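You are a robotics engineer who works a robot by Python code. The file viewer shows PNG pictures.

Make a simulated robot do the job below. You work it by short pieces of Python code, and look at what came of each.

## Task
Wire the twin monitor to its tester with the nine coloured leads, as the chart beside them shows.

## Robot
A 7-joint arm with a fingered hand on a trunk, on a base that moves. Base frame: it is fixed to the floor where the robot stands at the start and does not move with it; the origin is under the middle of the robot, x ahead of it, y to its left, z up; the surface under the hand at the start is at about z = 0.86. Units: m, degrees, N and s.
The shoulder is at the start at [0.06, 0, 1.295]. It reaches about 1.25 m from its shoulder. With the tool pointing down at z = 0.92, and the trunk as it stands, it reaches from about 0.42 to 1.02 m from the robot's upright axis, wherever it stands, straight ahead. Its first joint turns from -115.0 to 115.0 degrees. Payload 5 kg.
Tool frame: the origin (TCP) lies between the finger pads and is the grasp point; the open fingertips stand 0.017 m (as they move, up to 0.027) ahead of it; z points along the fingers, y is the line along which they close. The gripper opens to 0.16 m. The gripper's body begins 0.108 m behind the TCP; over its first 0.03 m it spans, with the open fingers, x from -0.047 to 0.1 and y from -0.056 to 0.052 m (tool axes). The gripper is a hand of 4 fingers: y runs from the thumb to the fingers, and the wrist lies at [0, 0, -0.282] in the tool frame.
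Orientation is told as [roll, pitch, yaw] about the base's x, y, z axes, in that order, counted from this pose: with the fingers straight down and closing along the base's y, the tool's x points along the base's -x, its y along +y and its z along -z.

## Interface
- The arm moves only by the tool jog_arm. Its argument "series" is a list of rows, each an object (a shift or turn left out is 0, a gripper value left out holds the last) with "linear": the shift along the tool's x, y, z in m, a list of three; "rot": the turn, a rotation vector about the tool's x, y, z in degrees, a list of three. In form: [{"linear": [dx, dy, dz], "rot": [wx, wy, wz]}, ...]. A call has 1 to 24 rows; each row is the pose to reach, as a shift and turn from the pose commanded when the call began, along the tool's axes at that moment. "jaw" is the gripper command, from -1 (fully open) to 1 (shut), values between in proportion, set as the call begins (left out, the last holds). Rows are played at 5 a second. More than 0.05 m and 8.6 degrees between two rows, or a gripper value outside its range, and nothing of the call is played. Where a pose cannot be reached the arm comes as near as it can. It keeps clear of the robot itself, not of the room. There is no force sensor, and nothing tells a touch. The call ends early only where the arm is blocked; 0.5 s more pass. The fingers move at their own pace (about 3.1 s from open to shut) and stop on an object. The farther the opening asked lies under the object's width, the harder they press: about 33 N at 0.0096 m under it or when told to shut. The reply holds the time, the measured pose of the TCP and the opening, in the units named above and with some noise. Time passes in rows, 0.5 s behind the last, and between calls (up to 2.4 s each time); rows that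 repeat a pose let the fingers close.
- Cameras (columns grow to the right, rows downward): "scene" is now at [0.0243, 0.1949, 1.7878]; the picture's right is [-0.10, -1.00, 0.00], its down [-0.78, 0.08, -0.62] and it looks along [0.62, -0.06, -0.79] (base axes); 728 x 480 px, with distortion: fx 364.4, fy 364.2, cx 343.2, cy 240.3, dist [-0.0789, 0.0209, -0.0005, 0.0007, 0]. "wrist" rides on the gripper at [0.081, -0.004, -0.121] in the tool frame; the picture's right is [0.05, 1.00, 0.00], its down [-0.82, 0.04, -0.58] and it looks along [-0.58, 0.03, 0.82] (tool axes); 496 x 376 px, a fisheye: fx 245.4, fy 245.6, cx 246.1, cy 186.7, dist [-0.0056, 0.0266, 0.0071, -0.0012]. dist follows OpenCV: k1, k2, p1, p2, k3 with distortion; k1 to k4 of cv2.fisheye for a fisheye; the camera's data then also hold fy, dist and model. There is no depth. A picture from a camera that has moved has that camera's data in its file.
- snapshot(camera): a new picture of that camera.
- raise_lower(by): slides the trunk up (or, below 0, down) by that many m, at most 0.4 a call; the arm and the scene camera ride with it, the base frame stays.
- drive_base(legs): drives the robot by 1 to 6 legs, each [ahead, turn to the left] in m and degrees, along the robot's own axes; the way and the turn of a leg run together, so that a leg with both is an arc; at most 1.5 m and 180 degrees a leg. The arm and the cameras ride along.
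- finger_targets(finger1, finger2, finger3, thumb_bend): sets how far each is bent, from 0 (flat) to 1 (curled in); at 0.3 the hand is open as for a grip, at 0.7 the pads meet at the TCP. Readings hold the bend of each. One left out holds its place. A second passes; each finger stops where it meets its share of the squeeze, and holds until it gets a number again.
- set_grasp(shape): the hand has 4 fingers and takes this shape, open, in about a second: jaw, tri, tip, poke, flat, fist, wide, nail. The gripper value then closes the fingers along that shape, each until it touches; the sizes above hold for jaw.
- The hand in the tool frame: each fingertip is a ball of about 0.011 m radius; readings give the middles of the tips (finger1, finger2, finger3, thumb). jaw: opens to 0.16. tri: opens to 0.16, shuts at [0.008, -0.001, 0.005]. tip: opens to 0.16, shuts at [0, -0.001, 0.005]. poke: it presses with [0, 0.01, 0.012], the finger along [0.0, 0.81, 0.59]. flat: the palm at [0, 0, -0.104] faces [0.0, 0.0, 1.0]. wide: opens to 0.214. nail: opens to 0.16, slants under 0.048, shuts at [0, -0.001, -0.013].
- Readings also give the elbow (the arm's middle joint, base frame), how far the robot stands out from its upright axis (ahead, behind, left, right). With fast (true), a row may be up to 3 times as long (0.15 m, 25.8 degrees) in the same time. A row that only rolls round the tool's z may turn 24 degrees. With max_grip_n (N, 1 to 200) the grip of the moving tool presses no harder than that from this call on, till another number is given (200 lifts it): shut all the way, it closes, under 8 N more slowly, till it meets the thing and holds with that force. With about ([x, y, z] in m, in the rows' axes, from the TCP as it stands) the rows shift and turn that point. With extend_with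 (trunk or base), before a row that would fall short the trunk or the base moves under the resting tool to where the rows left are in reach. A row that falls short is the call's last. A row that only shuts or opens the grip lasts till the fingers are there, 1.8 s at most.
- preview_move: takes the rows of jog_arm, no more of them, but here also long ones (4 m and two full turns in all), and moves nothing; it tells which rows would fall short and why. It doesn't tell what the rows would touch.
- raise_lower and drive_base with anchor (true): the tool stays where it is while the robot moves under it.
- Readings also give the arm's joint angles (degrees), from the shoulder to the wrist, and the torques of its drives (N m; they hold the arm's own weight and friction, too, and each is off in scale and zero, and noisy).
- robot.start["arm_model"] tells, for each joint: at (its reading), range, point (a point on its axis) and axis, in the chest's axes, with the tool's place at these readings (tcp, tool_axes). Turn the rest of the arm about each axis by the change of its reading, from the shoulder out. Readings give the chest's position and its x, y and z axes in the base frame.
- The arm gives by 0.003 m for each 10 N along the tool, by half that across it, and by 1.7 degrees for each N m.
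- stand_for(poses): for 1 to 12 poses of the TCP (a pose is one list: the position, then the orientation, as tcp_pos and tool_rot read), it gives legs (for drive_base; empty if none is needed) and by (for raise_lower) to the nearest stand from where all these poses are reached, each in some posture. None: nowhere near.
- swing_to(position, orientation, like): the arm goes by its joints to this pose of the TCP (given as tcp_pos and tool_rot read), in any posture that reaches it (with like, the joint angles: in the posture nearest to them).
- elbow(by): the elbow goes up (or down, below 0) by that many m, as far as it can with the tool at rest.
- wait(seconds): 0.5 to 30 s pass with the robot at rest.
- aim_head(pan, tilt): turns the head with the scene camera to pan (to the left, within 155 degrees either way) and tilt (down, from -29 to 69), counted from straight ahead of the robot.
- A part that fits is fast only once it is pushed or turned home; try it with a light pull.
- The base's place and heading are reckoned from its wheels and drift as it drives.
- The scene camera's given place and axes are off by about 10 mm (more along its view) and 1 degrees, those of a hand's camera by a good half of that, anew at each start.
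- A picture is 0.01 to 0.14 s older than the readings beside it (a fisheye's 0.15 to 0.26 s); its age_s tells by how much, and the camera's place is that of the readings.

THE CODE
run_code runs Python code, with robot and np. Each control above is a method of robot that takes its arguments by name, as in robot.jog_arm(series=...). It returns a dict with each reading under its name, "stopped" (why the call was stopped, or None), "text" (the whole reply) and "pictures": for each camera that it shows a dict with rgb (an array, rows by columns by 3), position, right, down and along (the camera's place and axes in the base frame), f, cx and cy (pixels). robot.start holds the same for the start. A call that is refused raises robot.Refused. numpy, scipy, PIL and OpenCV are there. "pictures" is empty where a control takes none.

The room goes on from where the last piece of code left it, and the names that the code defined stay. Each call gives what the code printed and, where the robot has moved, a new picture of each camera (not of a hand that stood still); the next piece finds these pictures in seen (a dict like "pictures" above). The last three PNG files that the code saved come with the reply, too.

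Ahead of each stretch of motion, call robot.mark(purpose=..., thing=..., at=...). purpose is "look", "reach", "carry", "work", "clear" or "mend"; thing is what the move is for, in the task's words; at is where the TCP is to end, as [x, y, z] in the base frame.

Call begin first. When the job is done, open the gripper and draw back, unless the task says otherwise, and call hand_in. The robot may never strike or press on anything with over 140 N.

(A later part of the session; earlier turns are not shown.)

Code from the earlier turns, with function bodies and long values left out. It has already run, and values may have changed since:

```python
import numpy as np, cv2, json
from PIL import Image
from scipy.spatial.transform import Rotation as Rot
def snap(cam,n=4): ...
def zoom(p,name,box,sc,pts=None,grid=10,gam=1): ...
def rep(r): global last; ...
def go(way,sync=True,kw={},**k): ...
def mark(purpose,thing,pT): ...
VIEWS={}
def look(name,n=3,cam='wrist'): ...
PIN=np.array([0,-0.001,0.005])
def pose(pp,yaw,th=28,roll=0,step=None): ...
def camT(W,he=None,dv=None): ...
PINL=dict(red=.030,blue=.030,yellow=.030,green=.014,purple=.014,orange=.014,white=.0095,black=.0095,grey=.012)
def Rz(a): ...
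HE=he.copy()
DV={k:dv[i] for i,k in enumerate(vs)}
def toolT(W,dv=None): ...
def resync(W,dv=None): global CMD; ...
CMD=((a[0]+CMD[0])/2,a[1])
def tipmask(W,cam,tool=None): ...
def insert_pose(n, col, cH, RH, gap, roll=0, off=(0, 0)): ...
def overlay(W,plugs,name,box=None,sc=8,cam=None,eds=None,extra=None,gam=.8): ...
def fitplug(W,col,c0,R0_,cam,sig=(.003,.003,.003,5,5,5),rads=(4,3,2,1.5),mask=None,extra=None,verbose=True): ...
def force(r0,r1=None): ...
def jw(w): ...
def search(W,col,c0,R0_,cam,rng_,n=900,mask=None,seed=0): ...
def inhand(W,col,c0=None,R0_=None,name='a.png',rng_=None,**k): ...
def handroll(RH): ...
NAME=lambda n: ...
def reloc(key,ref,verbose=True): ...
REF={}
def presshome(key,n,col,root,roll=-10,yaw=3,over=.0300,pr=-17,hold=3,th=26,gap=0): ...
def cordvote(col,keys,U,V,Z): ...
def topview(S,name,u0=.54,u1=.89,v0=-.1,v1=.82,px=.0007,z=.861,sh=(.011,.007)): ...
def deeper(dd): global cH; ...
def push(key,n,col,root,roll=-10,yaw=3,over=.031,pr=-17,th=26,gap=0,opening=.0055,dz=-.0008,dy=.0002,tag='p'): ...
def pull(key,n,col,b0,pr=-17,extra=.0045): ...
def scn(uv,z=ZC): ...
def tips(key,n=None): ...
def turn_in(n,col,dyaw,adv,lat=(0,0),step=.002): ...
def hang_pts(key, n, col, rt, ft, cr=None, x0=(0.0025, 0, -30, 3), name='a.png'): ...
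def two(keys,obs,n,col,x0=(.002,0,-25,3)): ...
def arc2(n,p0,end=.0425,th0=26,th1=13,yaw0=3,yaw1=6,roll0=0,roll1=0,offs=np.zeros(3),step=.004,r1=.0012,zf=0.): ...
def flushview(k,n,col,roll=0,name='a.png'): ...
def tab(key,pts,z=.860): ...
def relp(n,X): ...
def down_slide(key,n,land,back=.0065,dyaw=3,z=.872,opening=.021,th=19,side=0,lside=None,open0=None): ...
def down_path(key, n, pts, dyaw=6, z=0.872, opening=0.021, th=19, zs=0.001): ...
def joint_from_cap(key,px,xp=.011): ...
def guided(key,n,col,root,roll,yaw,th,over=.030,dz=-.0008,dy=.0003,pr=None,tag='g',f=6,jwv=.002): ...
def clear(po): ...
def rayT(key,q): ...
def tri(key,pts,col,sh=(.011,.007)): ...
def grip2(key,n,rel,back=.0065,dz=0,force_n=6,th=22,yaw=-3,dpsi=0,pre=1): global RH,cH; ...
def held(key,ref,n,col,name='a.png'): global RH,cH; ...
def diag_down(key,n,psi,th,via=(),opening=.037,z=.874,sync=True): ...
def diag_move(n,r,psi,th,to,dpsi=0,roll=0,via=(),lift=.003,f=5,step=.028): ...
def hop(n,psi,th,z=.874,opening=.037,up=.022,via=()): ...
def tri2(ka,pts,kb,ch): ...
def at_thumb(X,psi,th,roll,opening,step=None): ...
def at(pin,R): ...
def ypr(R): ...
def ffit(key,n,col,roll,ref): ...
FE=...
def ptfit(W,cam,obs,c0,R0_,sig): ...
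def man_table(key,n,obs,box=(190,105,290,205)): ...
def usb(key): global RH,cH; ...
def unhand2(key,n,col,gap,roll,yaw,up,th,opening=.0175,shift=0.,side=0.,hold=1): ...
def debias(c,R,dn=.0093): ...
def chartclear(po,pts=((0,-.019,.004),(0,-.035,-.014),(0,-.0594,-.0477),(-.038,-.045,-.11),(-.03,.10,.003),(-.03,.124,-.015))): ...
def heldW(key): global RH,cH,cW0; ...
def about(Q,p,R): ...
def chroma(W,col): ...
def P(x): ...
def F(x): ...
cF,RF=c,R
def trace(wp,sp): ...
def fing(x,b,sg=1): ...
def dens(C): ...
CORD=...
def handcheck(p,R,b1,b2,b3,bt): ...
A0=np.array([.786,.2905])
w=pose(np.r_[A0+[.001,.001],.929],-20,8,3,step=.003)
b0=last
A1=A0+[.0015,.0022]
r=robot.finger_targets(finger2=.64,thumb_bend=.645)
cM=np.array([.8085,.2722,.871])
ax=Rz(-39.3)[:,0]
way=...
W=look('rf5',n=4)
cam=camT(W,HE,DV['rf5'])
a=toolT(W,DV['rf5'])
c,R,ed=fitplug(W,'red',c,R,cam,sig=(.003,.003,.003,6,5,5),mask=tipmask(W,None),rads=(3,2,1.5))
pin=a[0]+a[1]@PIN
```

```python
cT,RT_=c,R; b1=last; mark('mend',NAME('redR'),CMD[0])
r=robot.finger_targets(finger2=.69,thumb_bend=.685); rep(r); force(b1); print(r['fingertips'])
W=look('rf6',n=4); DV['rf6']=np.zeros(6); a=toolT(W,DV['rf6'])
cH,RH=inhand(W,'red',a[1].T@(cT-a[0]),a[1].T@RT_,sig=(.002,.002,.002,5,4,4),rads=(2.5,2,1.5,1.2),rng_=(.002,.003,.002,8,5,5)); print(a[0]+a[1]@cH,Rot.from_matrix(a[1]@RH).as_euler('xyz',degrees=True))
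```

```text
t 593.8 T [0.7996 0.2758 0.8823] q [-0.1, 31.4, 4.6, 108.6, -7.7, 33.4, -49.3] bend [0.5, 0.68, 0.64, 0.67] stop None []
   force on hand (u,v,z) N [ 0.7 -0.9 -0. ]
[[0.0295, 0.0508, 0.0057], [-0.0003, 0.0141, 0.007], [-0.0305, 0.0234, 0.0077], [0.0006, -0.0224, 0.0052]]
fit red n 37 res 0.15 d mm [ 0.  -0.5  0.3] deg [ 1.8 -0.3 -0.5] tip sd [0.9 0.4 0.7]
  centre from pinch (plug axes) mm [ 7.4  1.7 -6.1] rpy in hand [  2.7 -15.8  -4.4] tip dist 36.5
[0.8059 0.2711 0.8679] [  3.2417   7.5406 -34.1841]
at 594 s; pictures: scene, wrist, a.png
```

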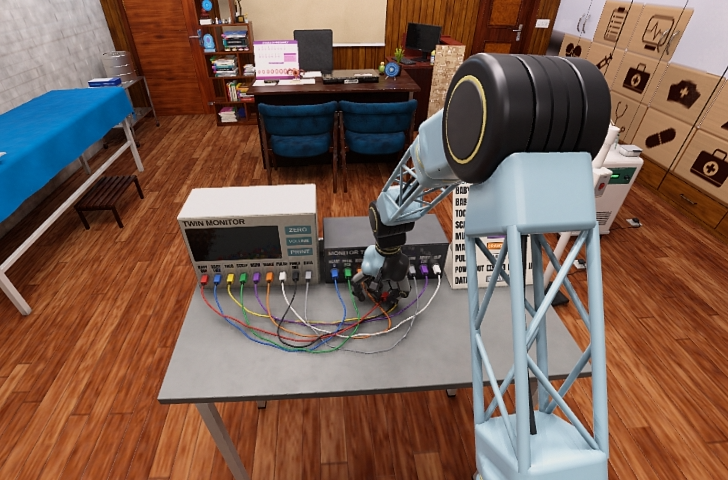

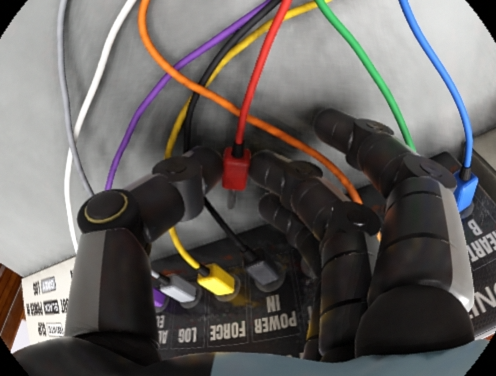

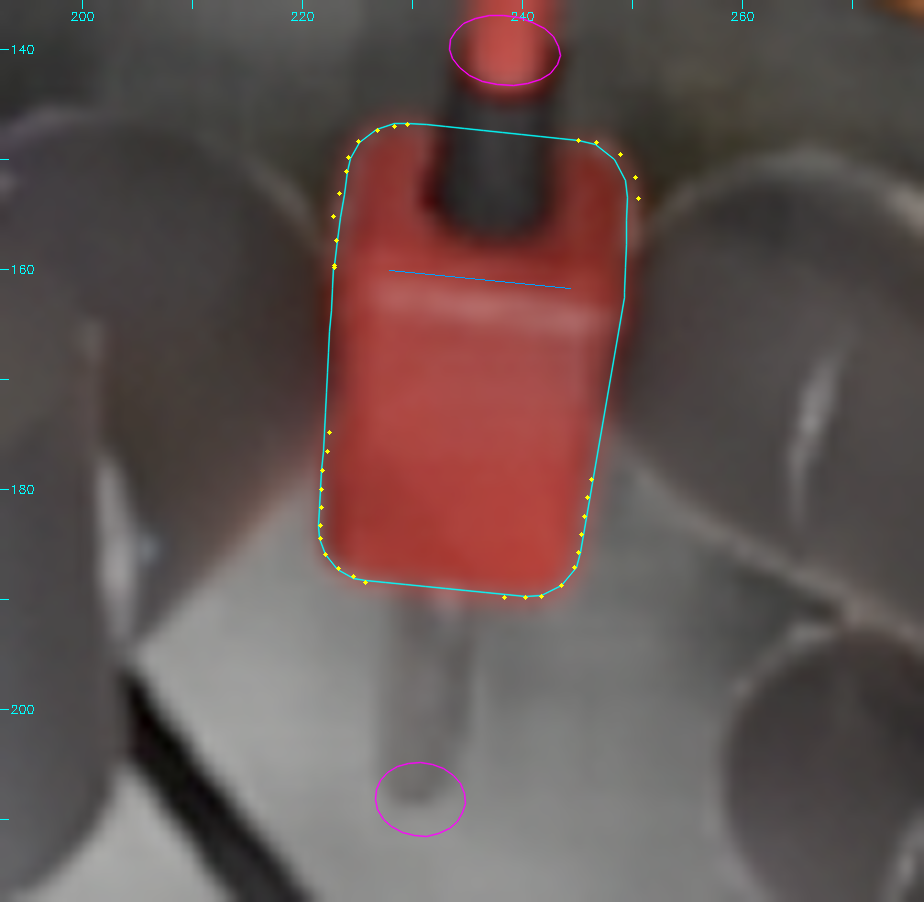

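```python
import inspect
W=look('rg0'); Image.fromarray(cv2.resize(W['rgb'],None,fx=2.2,fy=2.2,interpolation=cv2.INTER_CUBIC)).save('a.png')
S=snap('scene',4); Image.fromarray(cv2.resize(S['rgb'],None,fx=1.6,fy=1.6,interpolation=cv2.INTER_CUBIC)).save('b.png')
print({k:(v.shape, v[[0,len(v)//2,-1]].round(3).tolist()) for k,v in CORD.items()})
print(last['text'])
```

```text
{'black': ((60, 3), [[0.833, 0.26, 0.911], [0.782, 0.265, 0.897], [0.739, 0.283, 0.876]]), 'orange': ((60, 3), [[0.833, 0.332, 0.911], [0.785, 0.32, 0.893], [0.739, 0.29, 0.871]]), 'yellow': ((60, 3), [[0.833, 0.224, 0.911], [0.779, 0.246, 0.894], [0.738, 0.305, 0.87]]), 'red': ((60, 3), [[0.79, 0.287, 0.879], [0.773, 0.302, 0.885], [0.748, 0.328, 0.885]]), 'green': ((60, 3), [[0.835, 0.368, 0.911], [0.779, 0.363, 0.896], [0.72, 0.356, 0.874]]), 'blue': ((60, 3), [[0.835, 0.404, 0.911], [0.779, 0.395, 0.896], [0.72, 0.395, 0.874]])}
time_s: 593.8
tcp_pos: [0.8404, -0.0953, 0.8823]
tool_rot: [2.4, -6.7, -56.0]
grip_width: 0.0636
shape: fingers
bend: [0.5, 0.68, 0.64, 0.67]
fingertips: [[0.0295, 0.0508, 0.0057], [-0.0003, 0.0141, 0.007], [-0.0305, 0.0234, 0.0077], [0.0006, -0.0224, 0.0052]]
joint angles: [-0.1, 31.4, 4.6, 108.6, -7.7, 33.4, -49.3]
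joint torques: [-3.19, -22.33, -1.31, -11.01, 0.1, -0.02, 0.02]
elbow: [0.501, 0.0328, 1.4877]
trunk travel left (down, up): [-0.437, 0.553]
robot x, y, heading: [0.1791, 0.1825, -25.2]
stands out: [0.787, 0.31, 0.35, 0.35]
chest position: [0.1767, 0.18, 1.0832]
chest axes: [[0.9046, -0.4264, 0.0002], [0.4264, 0.9046, 0.0], [-0.0002, 0.0001, 1.0]]
head pan, tilt: [-5.0, 38.0]
at 594 s; pictures: a.png, b.png
```

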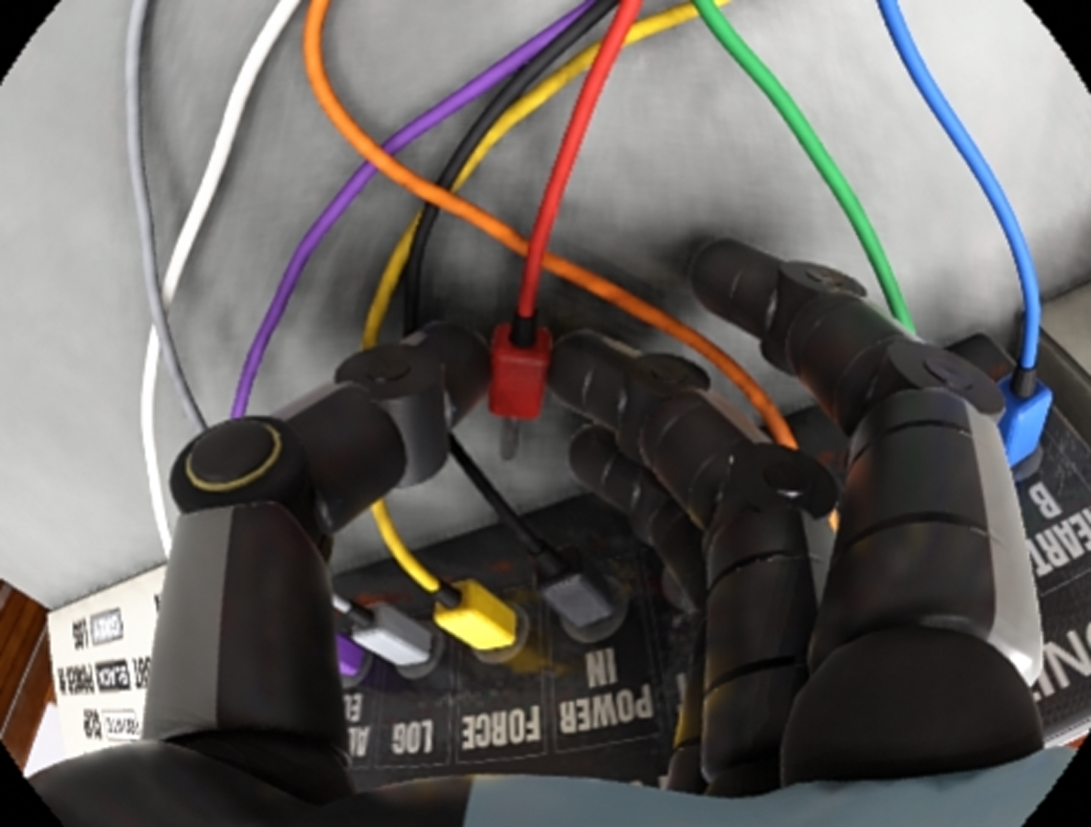

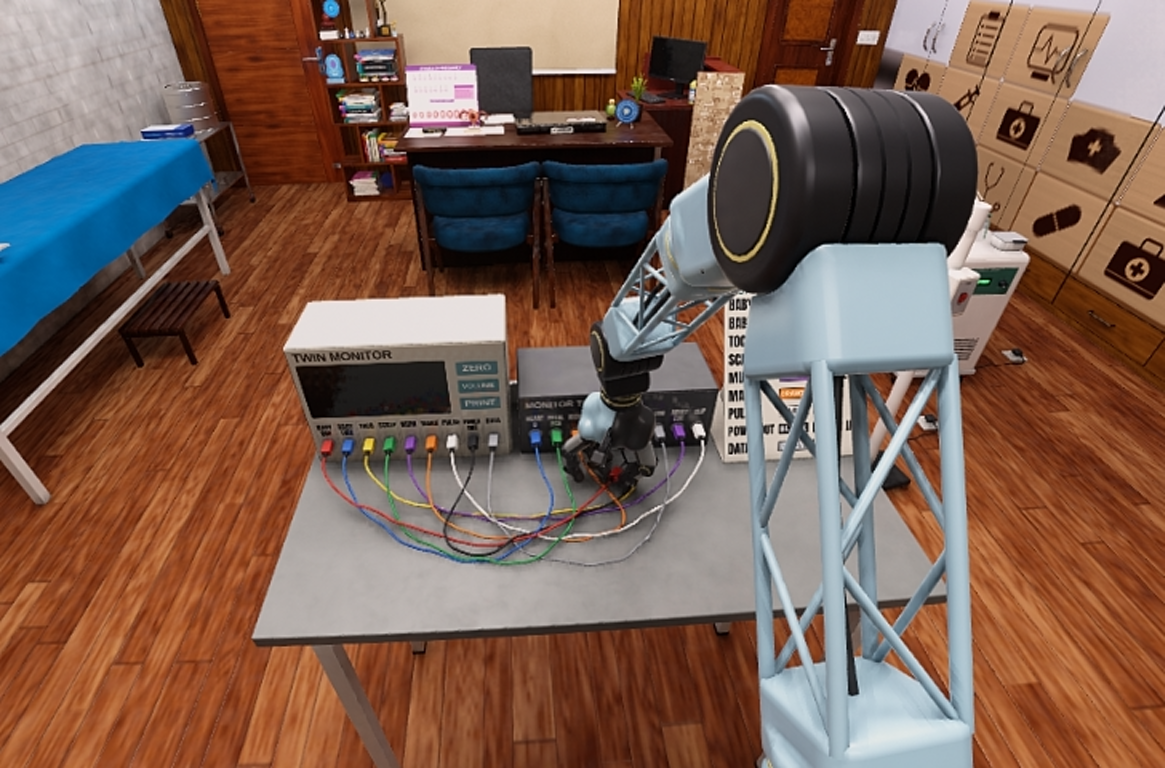

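```python
dv=reloc('rg0',REF['T3']); a=toolT(VIEWS['rg0'],dv); print('pinch',a[0]+a[1]@PIN,ypr(a[1]),'CMD pinch',CMD[0]+CMD[1]@PIN,ypr(CMD[1]))
cH,RH=inhand(VIEWS['rg0'],'red',cH,RH,sig=(.001,.001,.001,3,3,3),rads=(2.5,2,1.5))
def show(p,R):
    c=p+R@cH; Rp=R@RH; tip=c+Rp[:,0]*(.014+PINL['red']); rear=c-Rp[:,0]*.024
    print('pinch',(p+R@PIN).round(3),ypr(R),'tip',tip.round(3),'rear',rear.round(3))
    L=np.array([c+Rp[:,0]*t for t in np.linspace(-.024,.044,18)])
    print('   plug to cords',{k:int(np.linalg.norm(L[:,None]-C[None],axis=2).min()*1000) for k,C in CORD.items() if k in('black','orange','yellow')})
    handcheck(p,R,.5,.68,.64,.67)
show(*a)
for w in [pose([.800,.281,.880],-25,8,3),pose([.795,.290,.885],-12,10,2),pose([.790,.295,.895],-3,12,1),pose([.790,.296,.915],0,14,0),pose([.790,.296,.935],0,14,0)]: show(*w)
```

```text
reloc rg0 on rr3 n 1239 corr 0.6 dv [-0.3 -0.6 -0.8  0.8  1.4 -1.6]
pinch [0.8004 0.2751 0.8751] [-30.3   6.7   2.3] CMD pinch [0.8031 0.2766 0.8748] [-30.   7.   3.]
fit red n 38 res 0.18 d mm [ 0. -0. -0.] deg [-0.4  0.2 -0.1] tip sd [0.6 0.4 0.7]
  centre from pinch (plug axes) mm [ 7.4  1.8 -6. ] rpy in hand [  2.4 -15.6  -4.5] tip dist 36.5
pinch [0.8   0.275 0.875] [-30.3   6.7   2.3] tip [0.841 0.246 0.861] rear [0.786 0.284 0.87 ]
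   plug to cords {'black': 31, 'orange': 34, 'yellow': 31}
   f1 [0.802 0.336 0.873] {'table': -1, 'orange': 2}
   f2 [0.808 0.288 0.875] {'table': 1, 'orange': 6, 'red': 6}
   f3 [0.838 0.28  0.878] {'table': 5, 'T2': 8}
   th [0.791 0.26  0.875] {'table': 2, 'black': 6, 'yellow': -11}
pinch [0.8   0.281 0.88 ] [-25.   8.   3.] tip [0.844 0.256 0.867] rear [0.785 0.288 0.875]
   plug to cords {'black': 30, 'orange': 28, 'yellow': 32}
   f1 [0.796 0.342 0.878] {'table': 4, 'orange': 7, 'green': 4}
   f2 [0.807 0.295 0.88 ] {'table': 6, 'orange': 1, 'red': 6}
   f3 [0.837 0.29  0.884] {'T2': 1}
   th [0.792 0.265 0.88 ] {'table': 7, 'black': -1, 'yellow': -7}
pinch [0.795 0.29  0.885] [-12.  10.   2.] tip [0.844 0.275 0.874] rear [0.779 0.294 0.879]
   plug to cords {'black': 29, 'orange': 19, 'yellow': 30}
   f1 [0.777 0.348 0.881] {'table': 7, 'green': -3}
   f2 [0.798 0.305 0.885] {'orange': -9, 'red': 7}
   f3 [0.829 0.307 0.89 ] {'T2': 3, 'orange': -5}
   th [0.791 0.273 0.885] {'black': -9, 'yellow': 1, 'red': 3}
pinch [0.79  0.295 0.895] [-3. 12.  1.] tip [0.841 0.287 0.886] rear [0.774 0.296 0.889]
   plug to cords {'black': 26, 'orange': 15, 'yellow': 30}
   f1 [0.764 0.35  0.889] {'green': -3}
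   f2 [0.791 0.311 0.894] {'orange': -6}
   f3 [0.821 0.317 0.901] {'orange': -5}
   th [0.789 0.277 0.896] {'black': -6, 'red': 6}
pinch [0.79  0.296 0.915] [-0. 14.  0.] tip [0.842 0.291 0.908] rear [0.774 0.296 0.908]
   plug to cords {'black': 31, 'orange': 27, 'yellow': 42}
   f1 [0.761 0.349 0.907] {'green': 8}
   f2 [0.79  0.312 0.914] {}
   f3 [0.819 0.32  0.921] {'orange': 6}
   th [0.79  0.278 0.916] {}
pinch [0.79  0.296 0.935] [-0. 14.  0.] tip [0.842 0.291 0.928] rear [0.774 0.296 0.928]
   plug to cords {'black': 35, 'orange': 42, 'yellow': 58}
   f1 [0.761 0.349 0.927] {}
   f2 [0.79  0.312 0.934] {}
   f3 [0.819 0.32  0.941] {}
   th [0.79  0.278 0.936] {}
at 594 s; pictures: a.png
```

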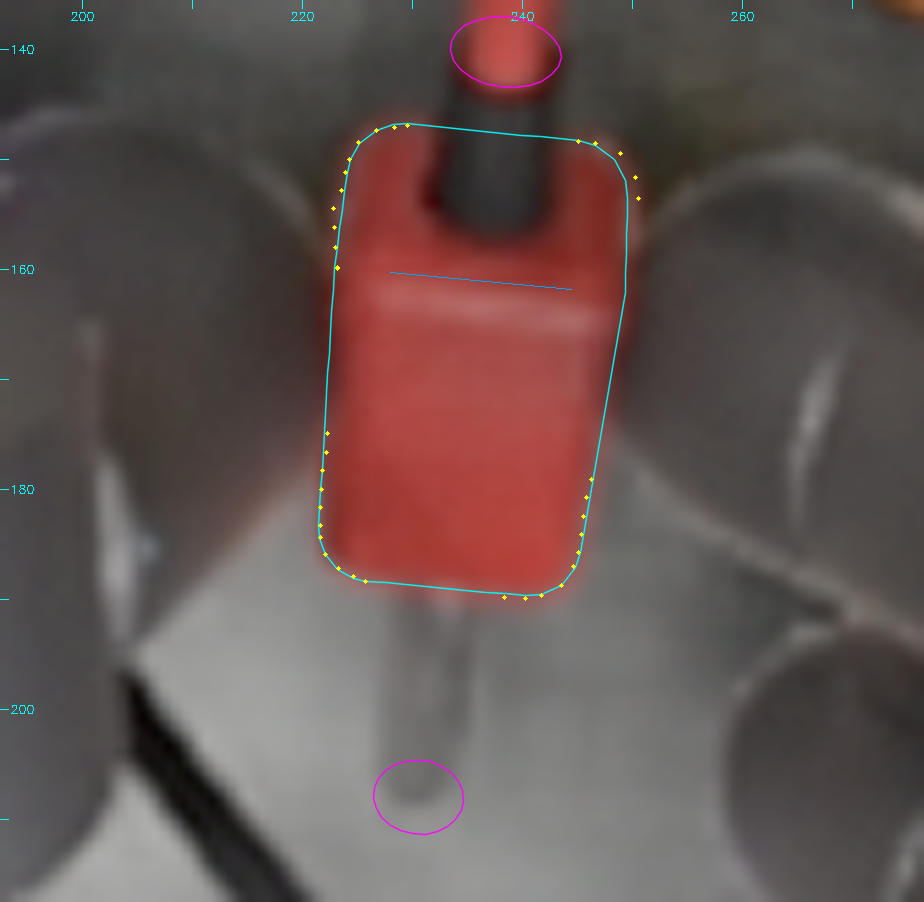

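```python
way=[pose([.802,.279,.880],-28,7.5,3,step=.003),pose([.797,.288,.888],-15,10,2,step=.005)]
mark('mend','red lead, tester plug',way[-1][0]); b0=last
go(way,sync=False,astep=4); force(b0)
W=look('rg1'); dv=reloc('rg1',REF['T3']); a=toolT(W,dv)
cH1,RH1=inhand(W,'red',cH,RH,sig=(.0012,.0012,.0012,4,4,3),rng_=(.002,.002,.002,6,6,4),rads=(2.5,2,1.5))
print(last['bend'],last['fingertips'])
Image.fromarray(cv2.resize(W['rgb'],None,fx=2.2,fy=2.2,interpolation=cv2.INTER_CUBIC)).save('b.png')
```

```text
t 595.8 T [0.7937 0.288  0.894 ] q [2.2, 29.0, 8.6, 111.6, -11.4, 30.1, -60.0] bend [0.5, 0.68, 0.65, 0.67] stop None []
   err mm [-2.627  -1.054   1.0441] deg 0.31
   force on hand (u,v,z) N [-0.7 -1.7  0.5]
reloc rg1 on rr3 n 2500 corr 0.75 dv [ 0.4 -0.5 -0.9  0.2  1.9 -0.2]
fit red n 37 res 0.09 d mm [ 0.2 -0.6 -0.6] deg [ 3.5  0.9 -0.2] tip sd [0.6 0.3 0.7]
  centre from pinch (plug axes) mm [ 8.   0.7 -6.3] rpy in hand [  5.8 -15.2  -3.7] tip dist 37.2
[0.5, 0.68, 0.65, 0.67] [[0.0295, 0.0508, 0.0057], [-0.0003, 0.0141, 0.007], [-0.0296, 0.0201, 0.0064], [0.0004, -0.0231, 0.006]]
at 596 s; pictures: scene, wrist, a.png, b.png
```

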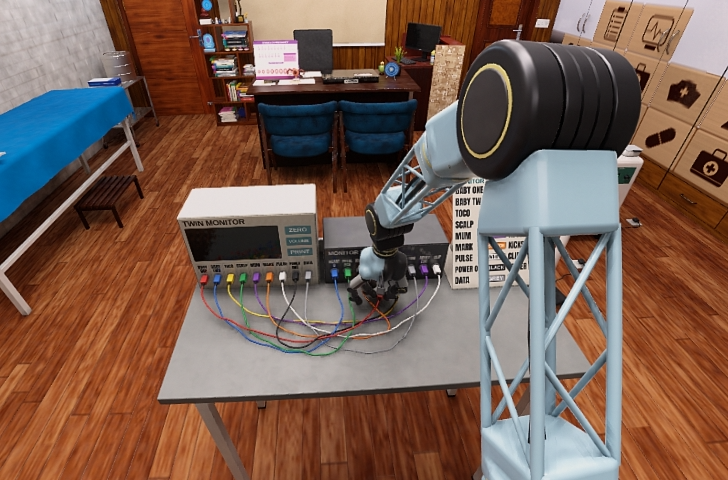

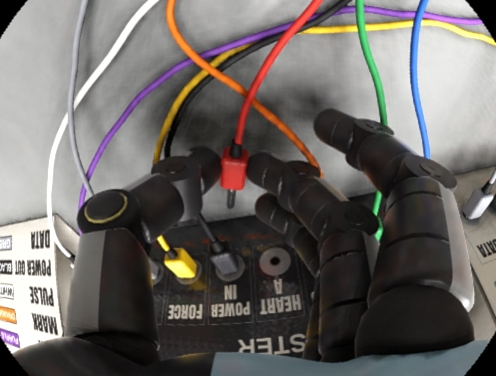

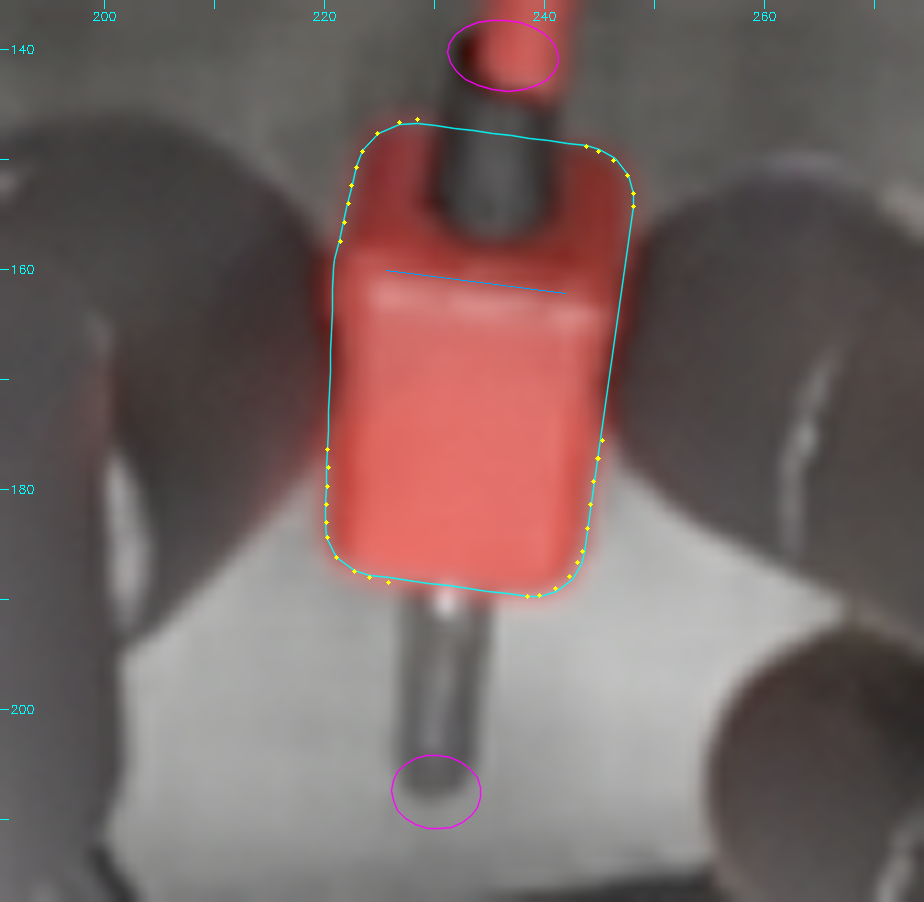

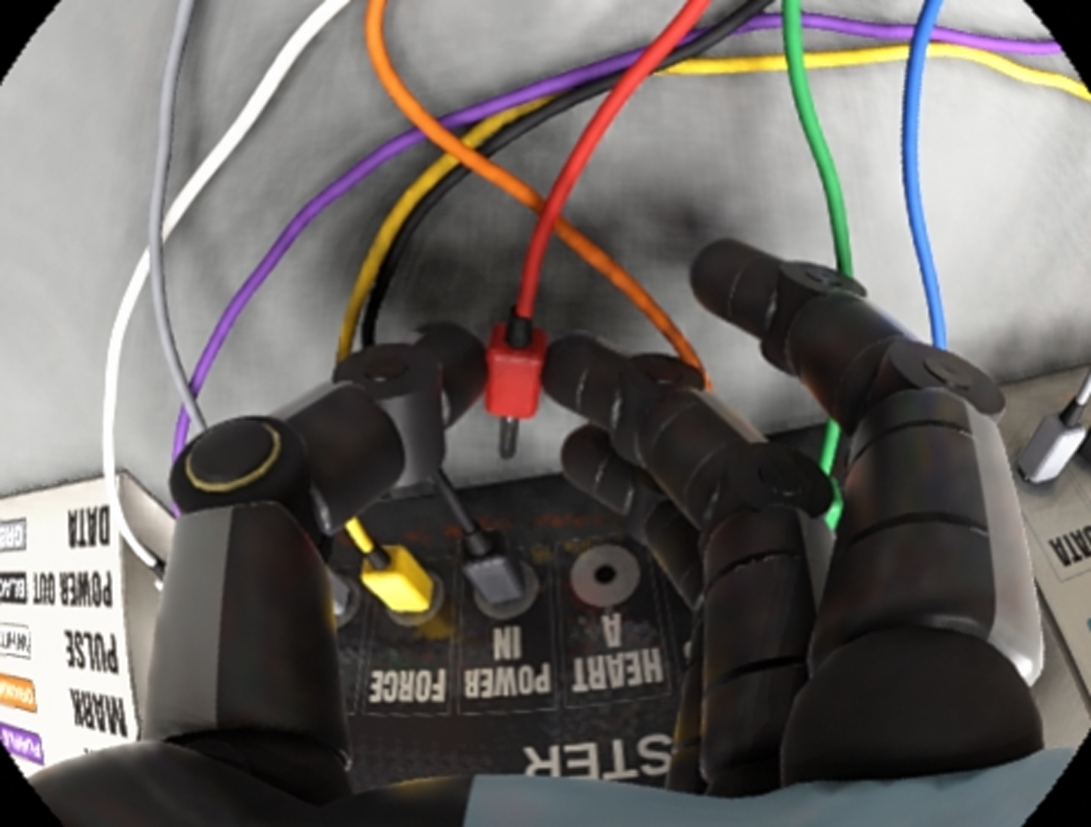

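```python
cH,RH=cH1,RH1
ks=list(VIEWS.keys()); print(ks[-30:])
sel=[k for k in ks if k.startswith('rr')]
for k in sel: rd=VIEWS[k]['rd']; print(k,rd['time_s'],rd['shape'],rd['bend'],rd['grip_width'],np.round(rd['fingertips'],4).tolist())
ims=[zoom(VIEWS[k],None,(180,110,310,240),4,gam=.7) for k in sel[-6:]]
while len(ims)%3: ims.append(ims[0]*0)
Image.fromarray(np.vstack([np.hstack(ims[i:i+3]) for i in range(0,len(ims),3)])).save('a.png')
print([(k,VIEWS[k]['rd']['time_s']) for k in ks if VIEWS[k].get('rd',{}).get('shape')=='fingers'])
```

```text
['pr8u', 'pr8ug', 'pr8ugq', 'wr1', 'wr1d', 'wr2', 'wr3', 'wr4', 'wr5', 'wr6', 'wr7', 'wr8', 'wr8u', 'wr8ug', 'wr8ugq', 'wr9', 'rr1', 'rr1d', 'rr2', 'rr3', 'rr4', 'rr5', 'rf1', 'rf2', 'rf3', 'rf4', 'rf5', 'rf6', 'rg0', 'rg1']
rr1 572.6 tip [0.02, 0.65, 0.03, 0.65] 0.0202 [[0.0302, 0.1252, -0.0152], [-0.0004, 0.0206, 0.0058], [-0.03, 0.1211, -0.0124], [0.0001, -0.0231, 0.0042]]
rr1d 573.8 tip [0.02, 0.65, 0.03, 0.64] 0.0226 [[0.0302, 0.1252, -0.0152], [0.0005, 0.0216, 0.006], [-0.03, 0.1211, -0.0124], [0.0001, -0.0231, 0.0042]]
rr2 575.1 tip [0.09, 0.68, 0.11, 0.66] 0.0125 [[0.0302, 0.1172, -0.0075], [0.0003, 0.0146, 0.0062], [-0.0309, 0.1138, -0.0058], [0.0, -0.0195, 0.0028]]
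rr3 579.9 tip [0.16, 0.68, 0.16, 0.66] 0.0126 [[0.03, 0.1097, -0.0033], [-0.0001, 0.0166, 0.0062], [-0.03, 0.1085, -0.0026], [-0.0007, -0.0191, 0.0049]]
rr4 581.1 tip [0.15, 0.68, 0.15, 0.66] 0.0126 [[0.03, 0.1096, -0.0039], [-0.0001, 0.0166, 0.0062], [-0.0307, 0.1102, -0.0041], [-0.0007, -0.0191, 0.0049]]
rr5 583.4 tip [0.04, 0.7, 0.04, 0.67] 0.0092 [[0.0295, 0.1214, -0.0133], [-0.0001, 0.0112, 0.005], [-0.0294, 0.1222, -0.0113], [-0.0005, -0.0175, 0.0027]]
[('t1', 20.8), ('m1', 23.5), ('g9', 39.3), ('g10', 42.2), ('g11', 43.7), ('g12', 44.7), ('g13', 46.7), ('g14', 48.2), ('g15', 49.5), ('g16', 50.7), ('g17', 52.7), ('g18', 55.1), ('g19', 56.4), ('g20', 57.4), ('g21', 59.3), ('g22', 60.8), ('g23', 62.1), ('g24', 63.6), ('g25', 65.0), ('g26', 65.9), ('g27', 69.7), ('g28', 71.2), ('g29', 76.5), ('g30', 77.3), ('k6', 91.8), ('o5', 460.8), ('o6', 465.9), ('o7', 468.4), ('o5d', 462.2), ('o6b', 463.5), ('rf2', 585.8), ('rf3', 587.5), ('rf4', 589.7), ('rf5', 592.5), ('rf6', 593.8), ('rg0', 593.8), ('rg1', 595.8)]
at 596 s; pictures: a.png
```

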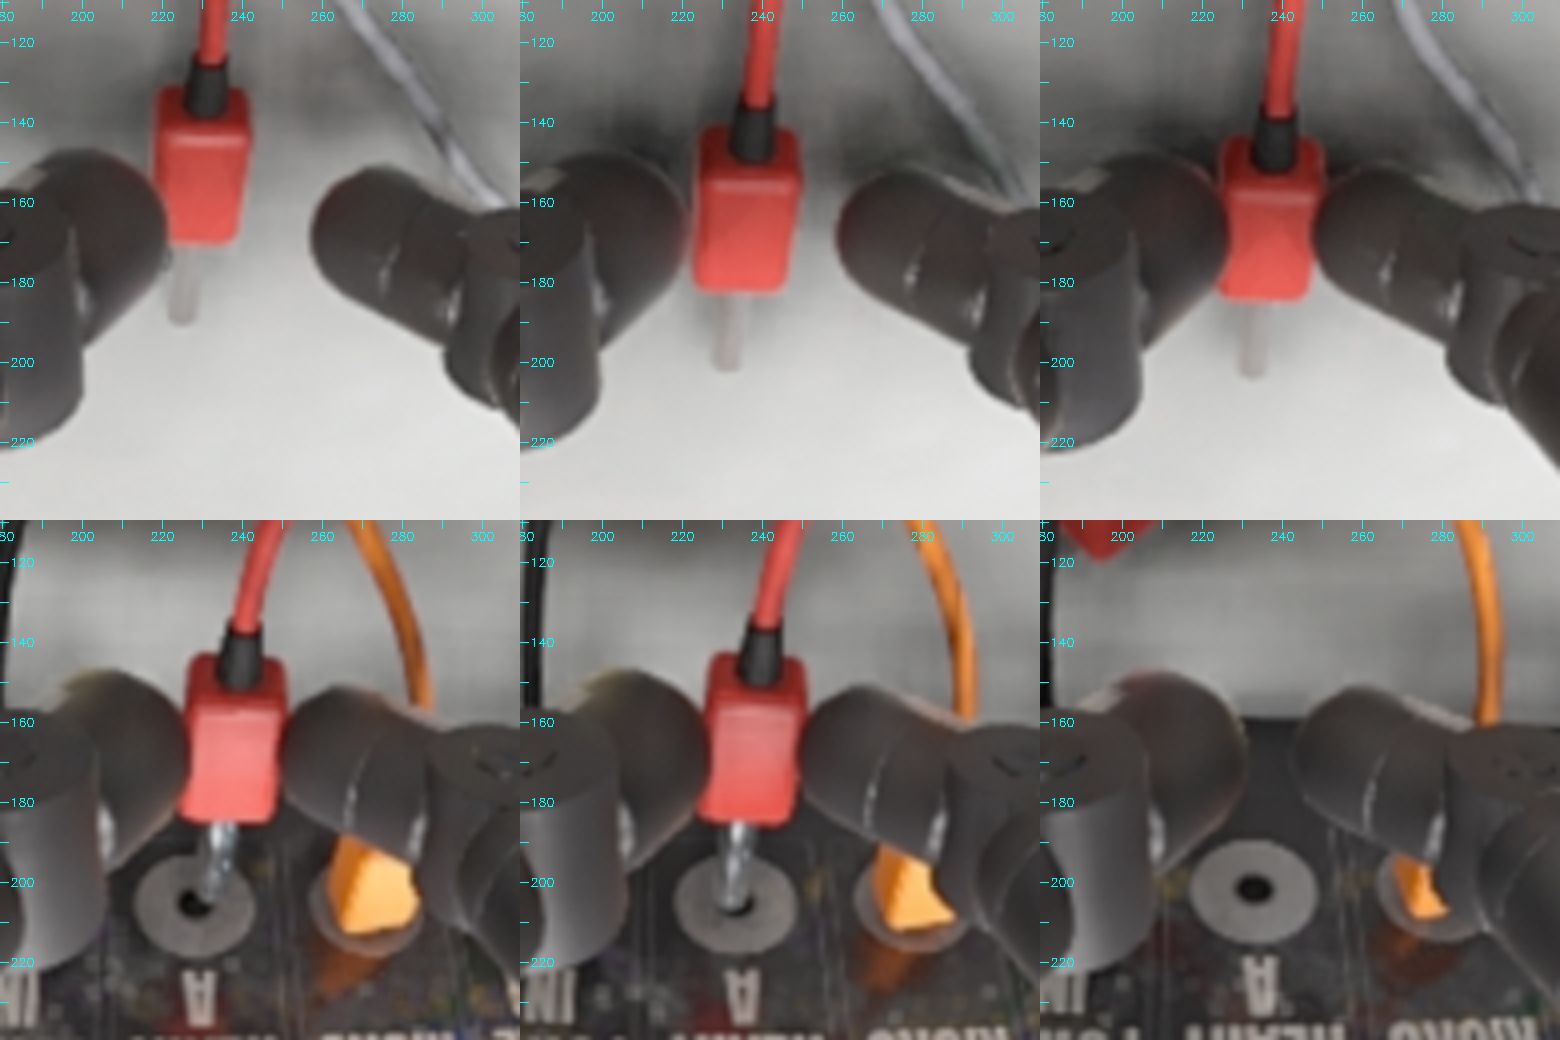

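```python
sel=[k for k in ks if 'rd' in VIEWS[k] and 458<VIEWS[k]['rd']['time_s']<480]
for k in sel: rd=VIEWS[k]['rd']; print(k,rd['time_s'],rd['shape'],rd['bend'],rd['grip_width'],np.round(rd['fingertips'],4)[[1,3]].tolist())
sel.sort(key=lambda k:VIEWS[k]['rd']['time_s'])
ims=[zoom(VIEWS[k],None,(180,110,310,240),3,gam=.7) for k in sel[:12]]
while len(ims)%4: ims.append(ims[0]*0)
Image.fromarray(np.vstack([np.hstack(ims[i:i+4]) for i in range(0,len(ims),4)])).save('a.png'); print(sel)
```

```text
o5 460.8 fingers [0.2, 0.64, 0.6, 0.64] 0.117 [[-0.0008, 0.0236, 0.0063], [0.0002, -0.0247, 0.005]]
o6 465.9 fingers [0.2, 0.65, 0.6, 0.68] 0.1081 [[0.0, 0.019, 0.0079], [0.0003, -0.0153, 0.0038]]
o7 468.4 fingers [0.2, 0.65, 0.6, 0.68] 0.108 [[0.0, 0.019, 0.0079], [0.0002, -0.0153, 0.0031]]
o8 470.3 tip [0.24, 0.66, 0.25, 0.67] 0.009 [[-0.0002, 0.0169, 0.0074], [-0.0004, -0.0169, 0.0043]]
o9 473.6 tip [0.27, 0.66, 0.27, 0.67] 0.0091 [[-0.0001, 0.0162, 0.0085], [0.0003, -0.0168, 0.0034]]
o10 474.6 tip [0.27, 0.66, 0.27, 0.67] 0.0091 [[-0.0001, 0.0162, 0.0085], [0.0003, -0.0168, 0.0034]]
o11 475.3 tip [0.27, 0.66, 0.27, 0.67] 0.0091 [[-0.0001, 0.0162, 0.0085], [0.0003, -0.0168, 0.0034]]
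o12 476.1 tip [0.27, 0.66, 0.27, 0.67] 0.0091 [[-0.0001, 0.0162, 0.0085], [0.0003, -0.0168, 0.0034]]
o5d 462.2 fingers [0.2, 0.64, 0.6, 0.64] 0.1167 [[-0.0008, 0.0236, 0.0063], [0.0003, -0.024, 0.0034]]
o6b 463.5 fingers [0.2, 0.67, 0.6, 0.64] 0.1163 [[0.0002, 0.0164, 0.0069], [0.0003, -0.024, 0.0034]]
o13 476.9 tip [0.27, 0.66, 0.27, 0.67] 0.0094 [[0.0005, 0.0173, 0.0078], [0.0001, -0.0165, 0.0022]]
o13u 479.0 tip [0.02, 0.65, 0.02, 0.66] 0.0189 [[-0.0004, 0.0194, 0.0059], [0.0005, -0.0222, 0.0046]]
['o5', 'o5d', 'o6b', 'o6', 'o7', 'o8', 'o9', 'o10', 'o11', 'o12', 'o13', 'o13u']
at 596 s; pictures: a.png
```

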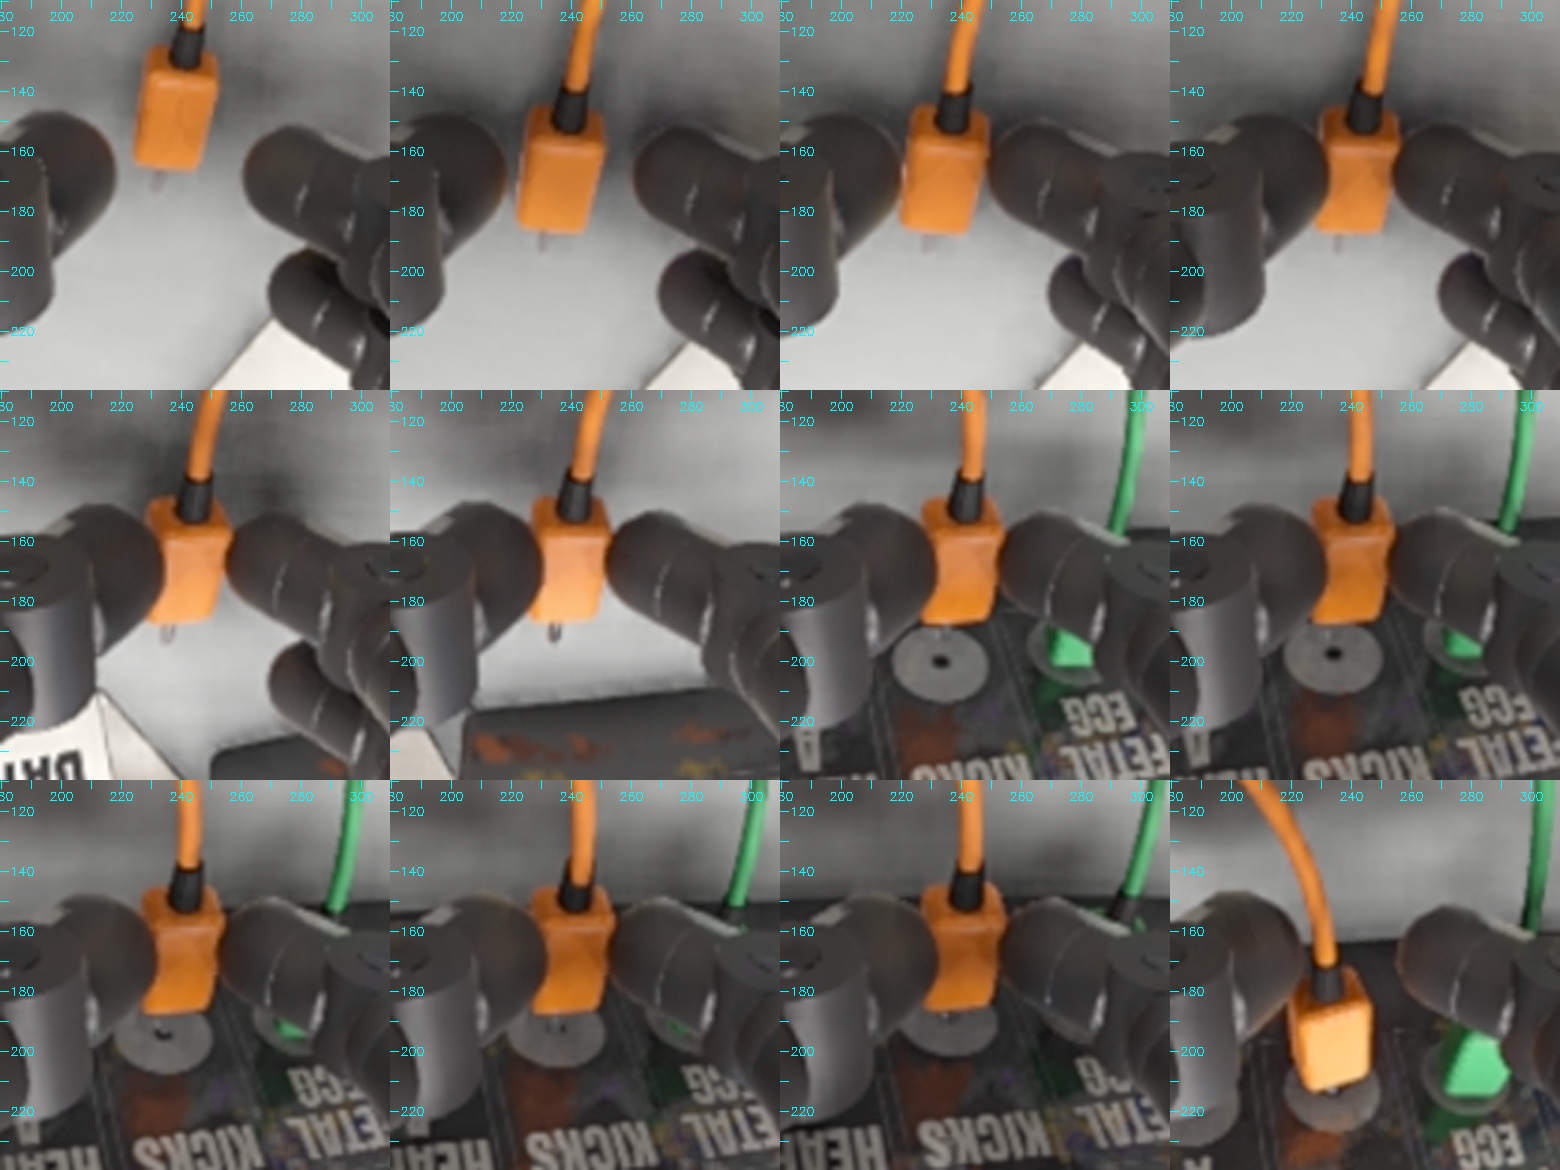

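```python
n,col='T3','red'
way=[pose([.794,.293,.902],-4,12,2,step=.007),pose([.794,.296,.932],3,14.5,3,step=.009)]
mark('mend','red lead, tester plug',way[-1][0]); b0=last
go(way,sync=False,astep=4); force(b0)
T=np.array(last['fingertips']); print(last['bend'],'tips',(T[1,1]-T[3,1])*1000)
W=look('rg2'); dv=reloc('rg2',REF['T3']); a=toolT(W,dv)
cH1,RH1=inhand(W,'red',cH,RH,sig=(.0012,.0012,.0012,4,4,3),rng_=(.002,.002,.002,6,6,4),rads=(2.5,2,1.5))
Image.fromarray(cv2.resize(W['rgb'],None,fx=2.2,fy=2.2,interpolation=cv2.INTER_CUBIC)).save('b.png')
p=insert_pose(n,col,cH1,RH1,.007,roll=3+handroll(RH1),off=(0,.0005)); print(p[0]+p[1]@PIN,ypr(p[1]))
```

```text
t 598.0 T [0.791  0.295  0.9373] q [11.8, 24.6, 18.5, 114.2, -10.5, 28.1, -79.3] bend [0.5, 0.68, 0.64, 0.67] stop None []
   err mm [-1.7399 -1.724   0.4136] deg 0.34
   force on hand (u,v,z) N [-0.6  1.6  0.3]
[0.5, 0.68, 0.64, 0.67] tips 35.6
reloc rg2 on rr3 n 2500 corr 0.87 dv [-0.5 -1.7  0.9 -0.3 -0.3  0. ]
fit red n 36 res 0.14 d mm [-0.4 -0.7  0.9] deg [ 0.7 -2.3 -0.2] tip sd [0.6 0.4 0.7]
  centre from pinch (plug axes) mm [ 6.9  0.9 -5.7] rpy in hand [  4.  -17.7  -4.9] tip dist 35.6
[0.8123 0.2977 0.9188] [ 4.2 12.6  4.5]
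at 598 s; pictures: scene, wrist, a.png, b.png
```

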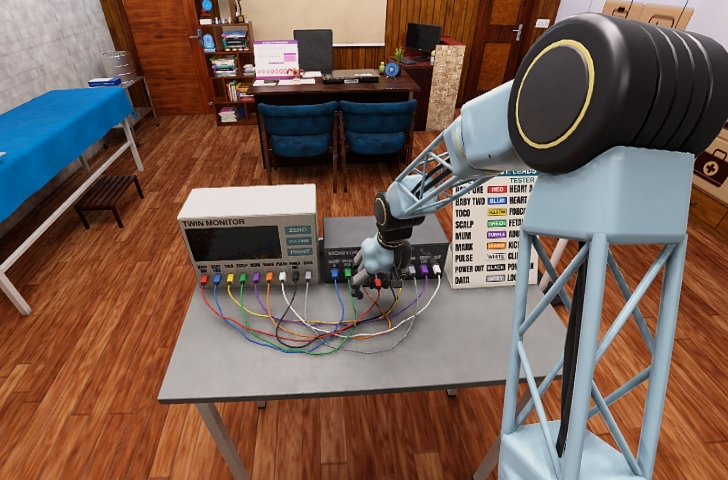

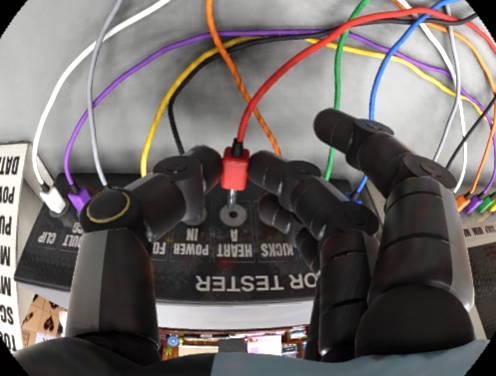

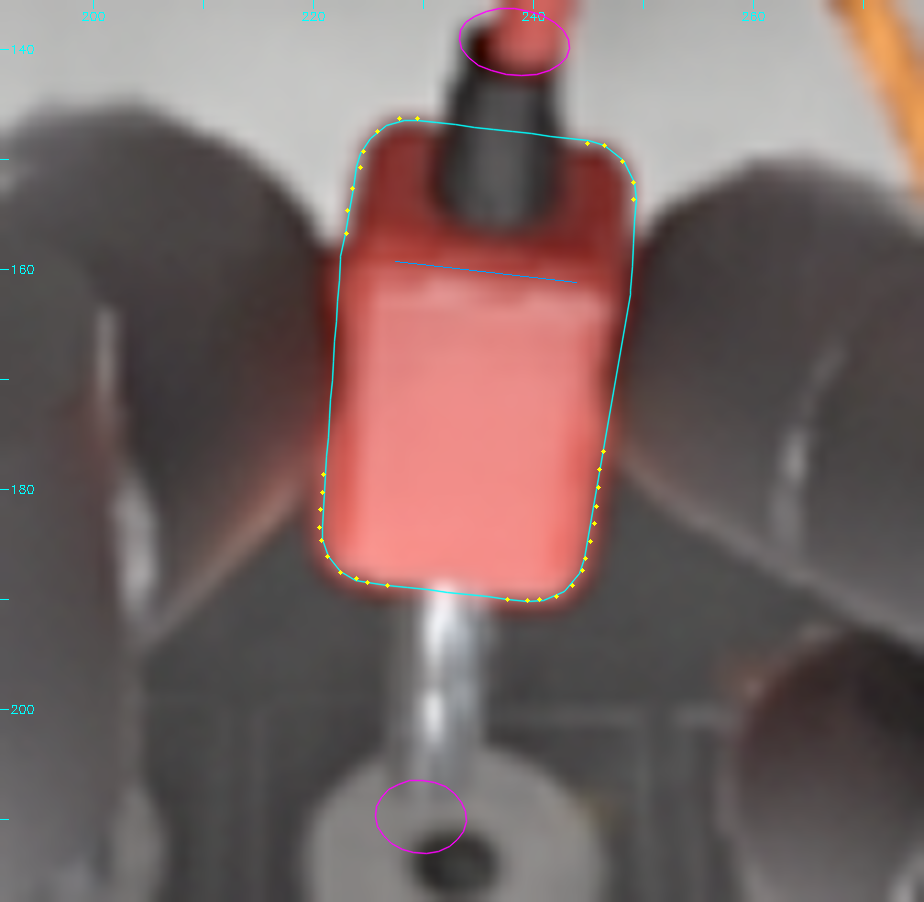

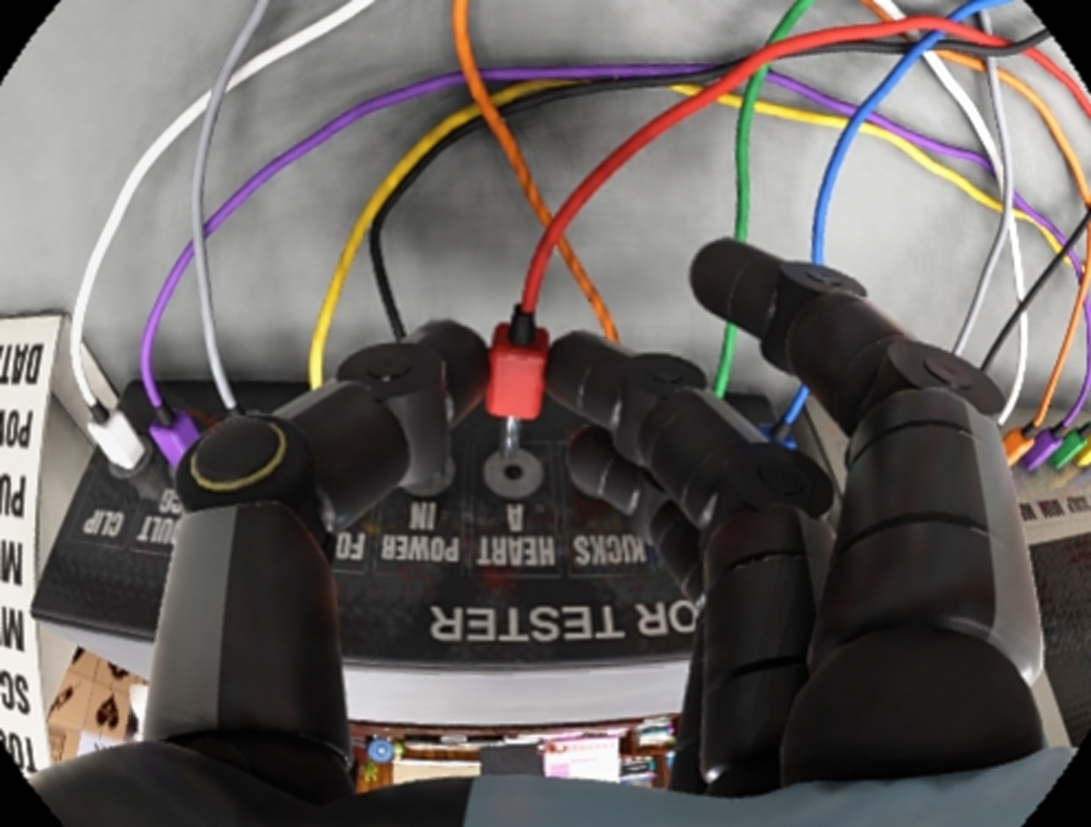

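```python
w=pose([.807,.2975,.929],4.2,13.5,4)
mark('carry','red lead, tester plug',w[0]); b0=last
go([w+(.0022,)],sync=False,kw=dict(jaw=jw(.006),max_grip_n=10)); force(b0)
T=np.array(last['fingertips']); print(last['bend'],'tips',(T[1,1]-T[3,1])*1000,T.tolist())
W=look('rg3'); dv=reloc('rg3',REF['T3']); a=toolT(W,dv)
cH1,RH1=inhand(W,'red',cH,RH,sig=(.0012,.0012,.0012,3,3,3),rng_=(.002,.002,.002,6,6,4),rads=(2.5,2,1.5))
p=insert_pose(n,col,cH1,RH1,.007,roll=3+handroll(RH1),off=(0,.0005)); print(p[0]+p[1]@PIN,ypr(p[1]))
```

```text
t 600.3 T [0.8027 0.297  0.9338] q [11.7, 26.4, 18.3, 111.7, -8.7, 29.9, -82.3] bend [0.15, 0.67, 0.14, 0.68] stop None []
   err mm [-3.0594 -1.0539 -0.1198] deg 0.36
   force on hand (u,v,z) N [ 0.8 -0.1 -2.4]
[0.15, 0.67, 0.14, 0.68] tips 33.3 [[0.0291, 0.109, -0.0034], [0.0, 0.0157, 0.0074], [-0.0294, 0.1101, -0.003], [0.0, -0.0176, 0.0042]]
reloc rg3 on rr3 n 2500 corr 0.92 dv [ 0.6  0.4 -0.   0.3  0.4  1.4]
fit red n 30 res 0.32 d mm [-0.3  0.7  1. ] deg [ 1.9 -4.4 -0.2] tip sd [0.6 0.4 1.3]
  centre from pinch (plug axes) mm [ 6.6  0.2 -5.4] rpy in hand [  8.2 -25.8  -3.7] tip dist 33.3
[0.8132 0.2954 0.9175] [2.8 4.4 4.6]
at 600 s; pictures: scene, wrist, a.png
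```

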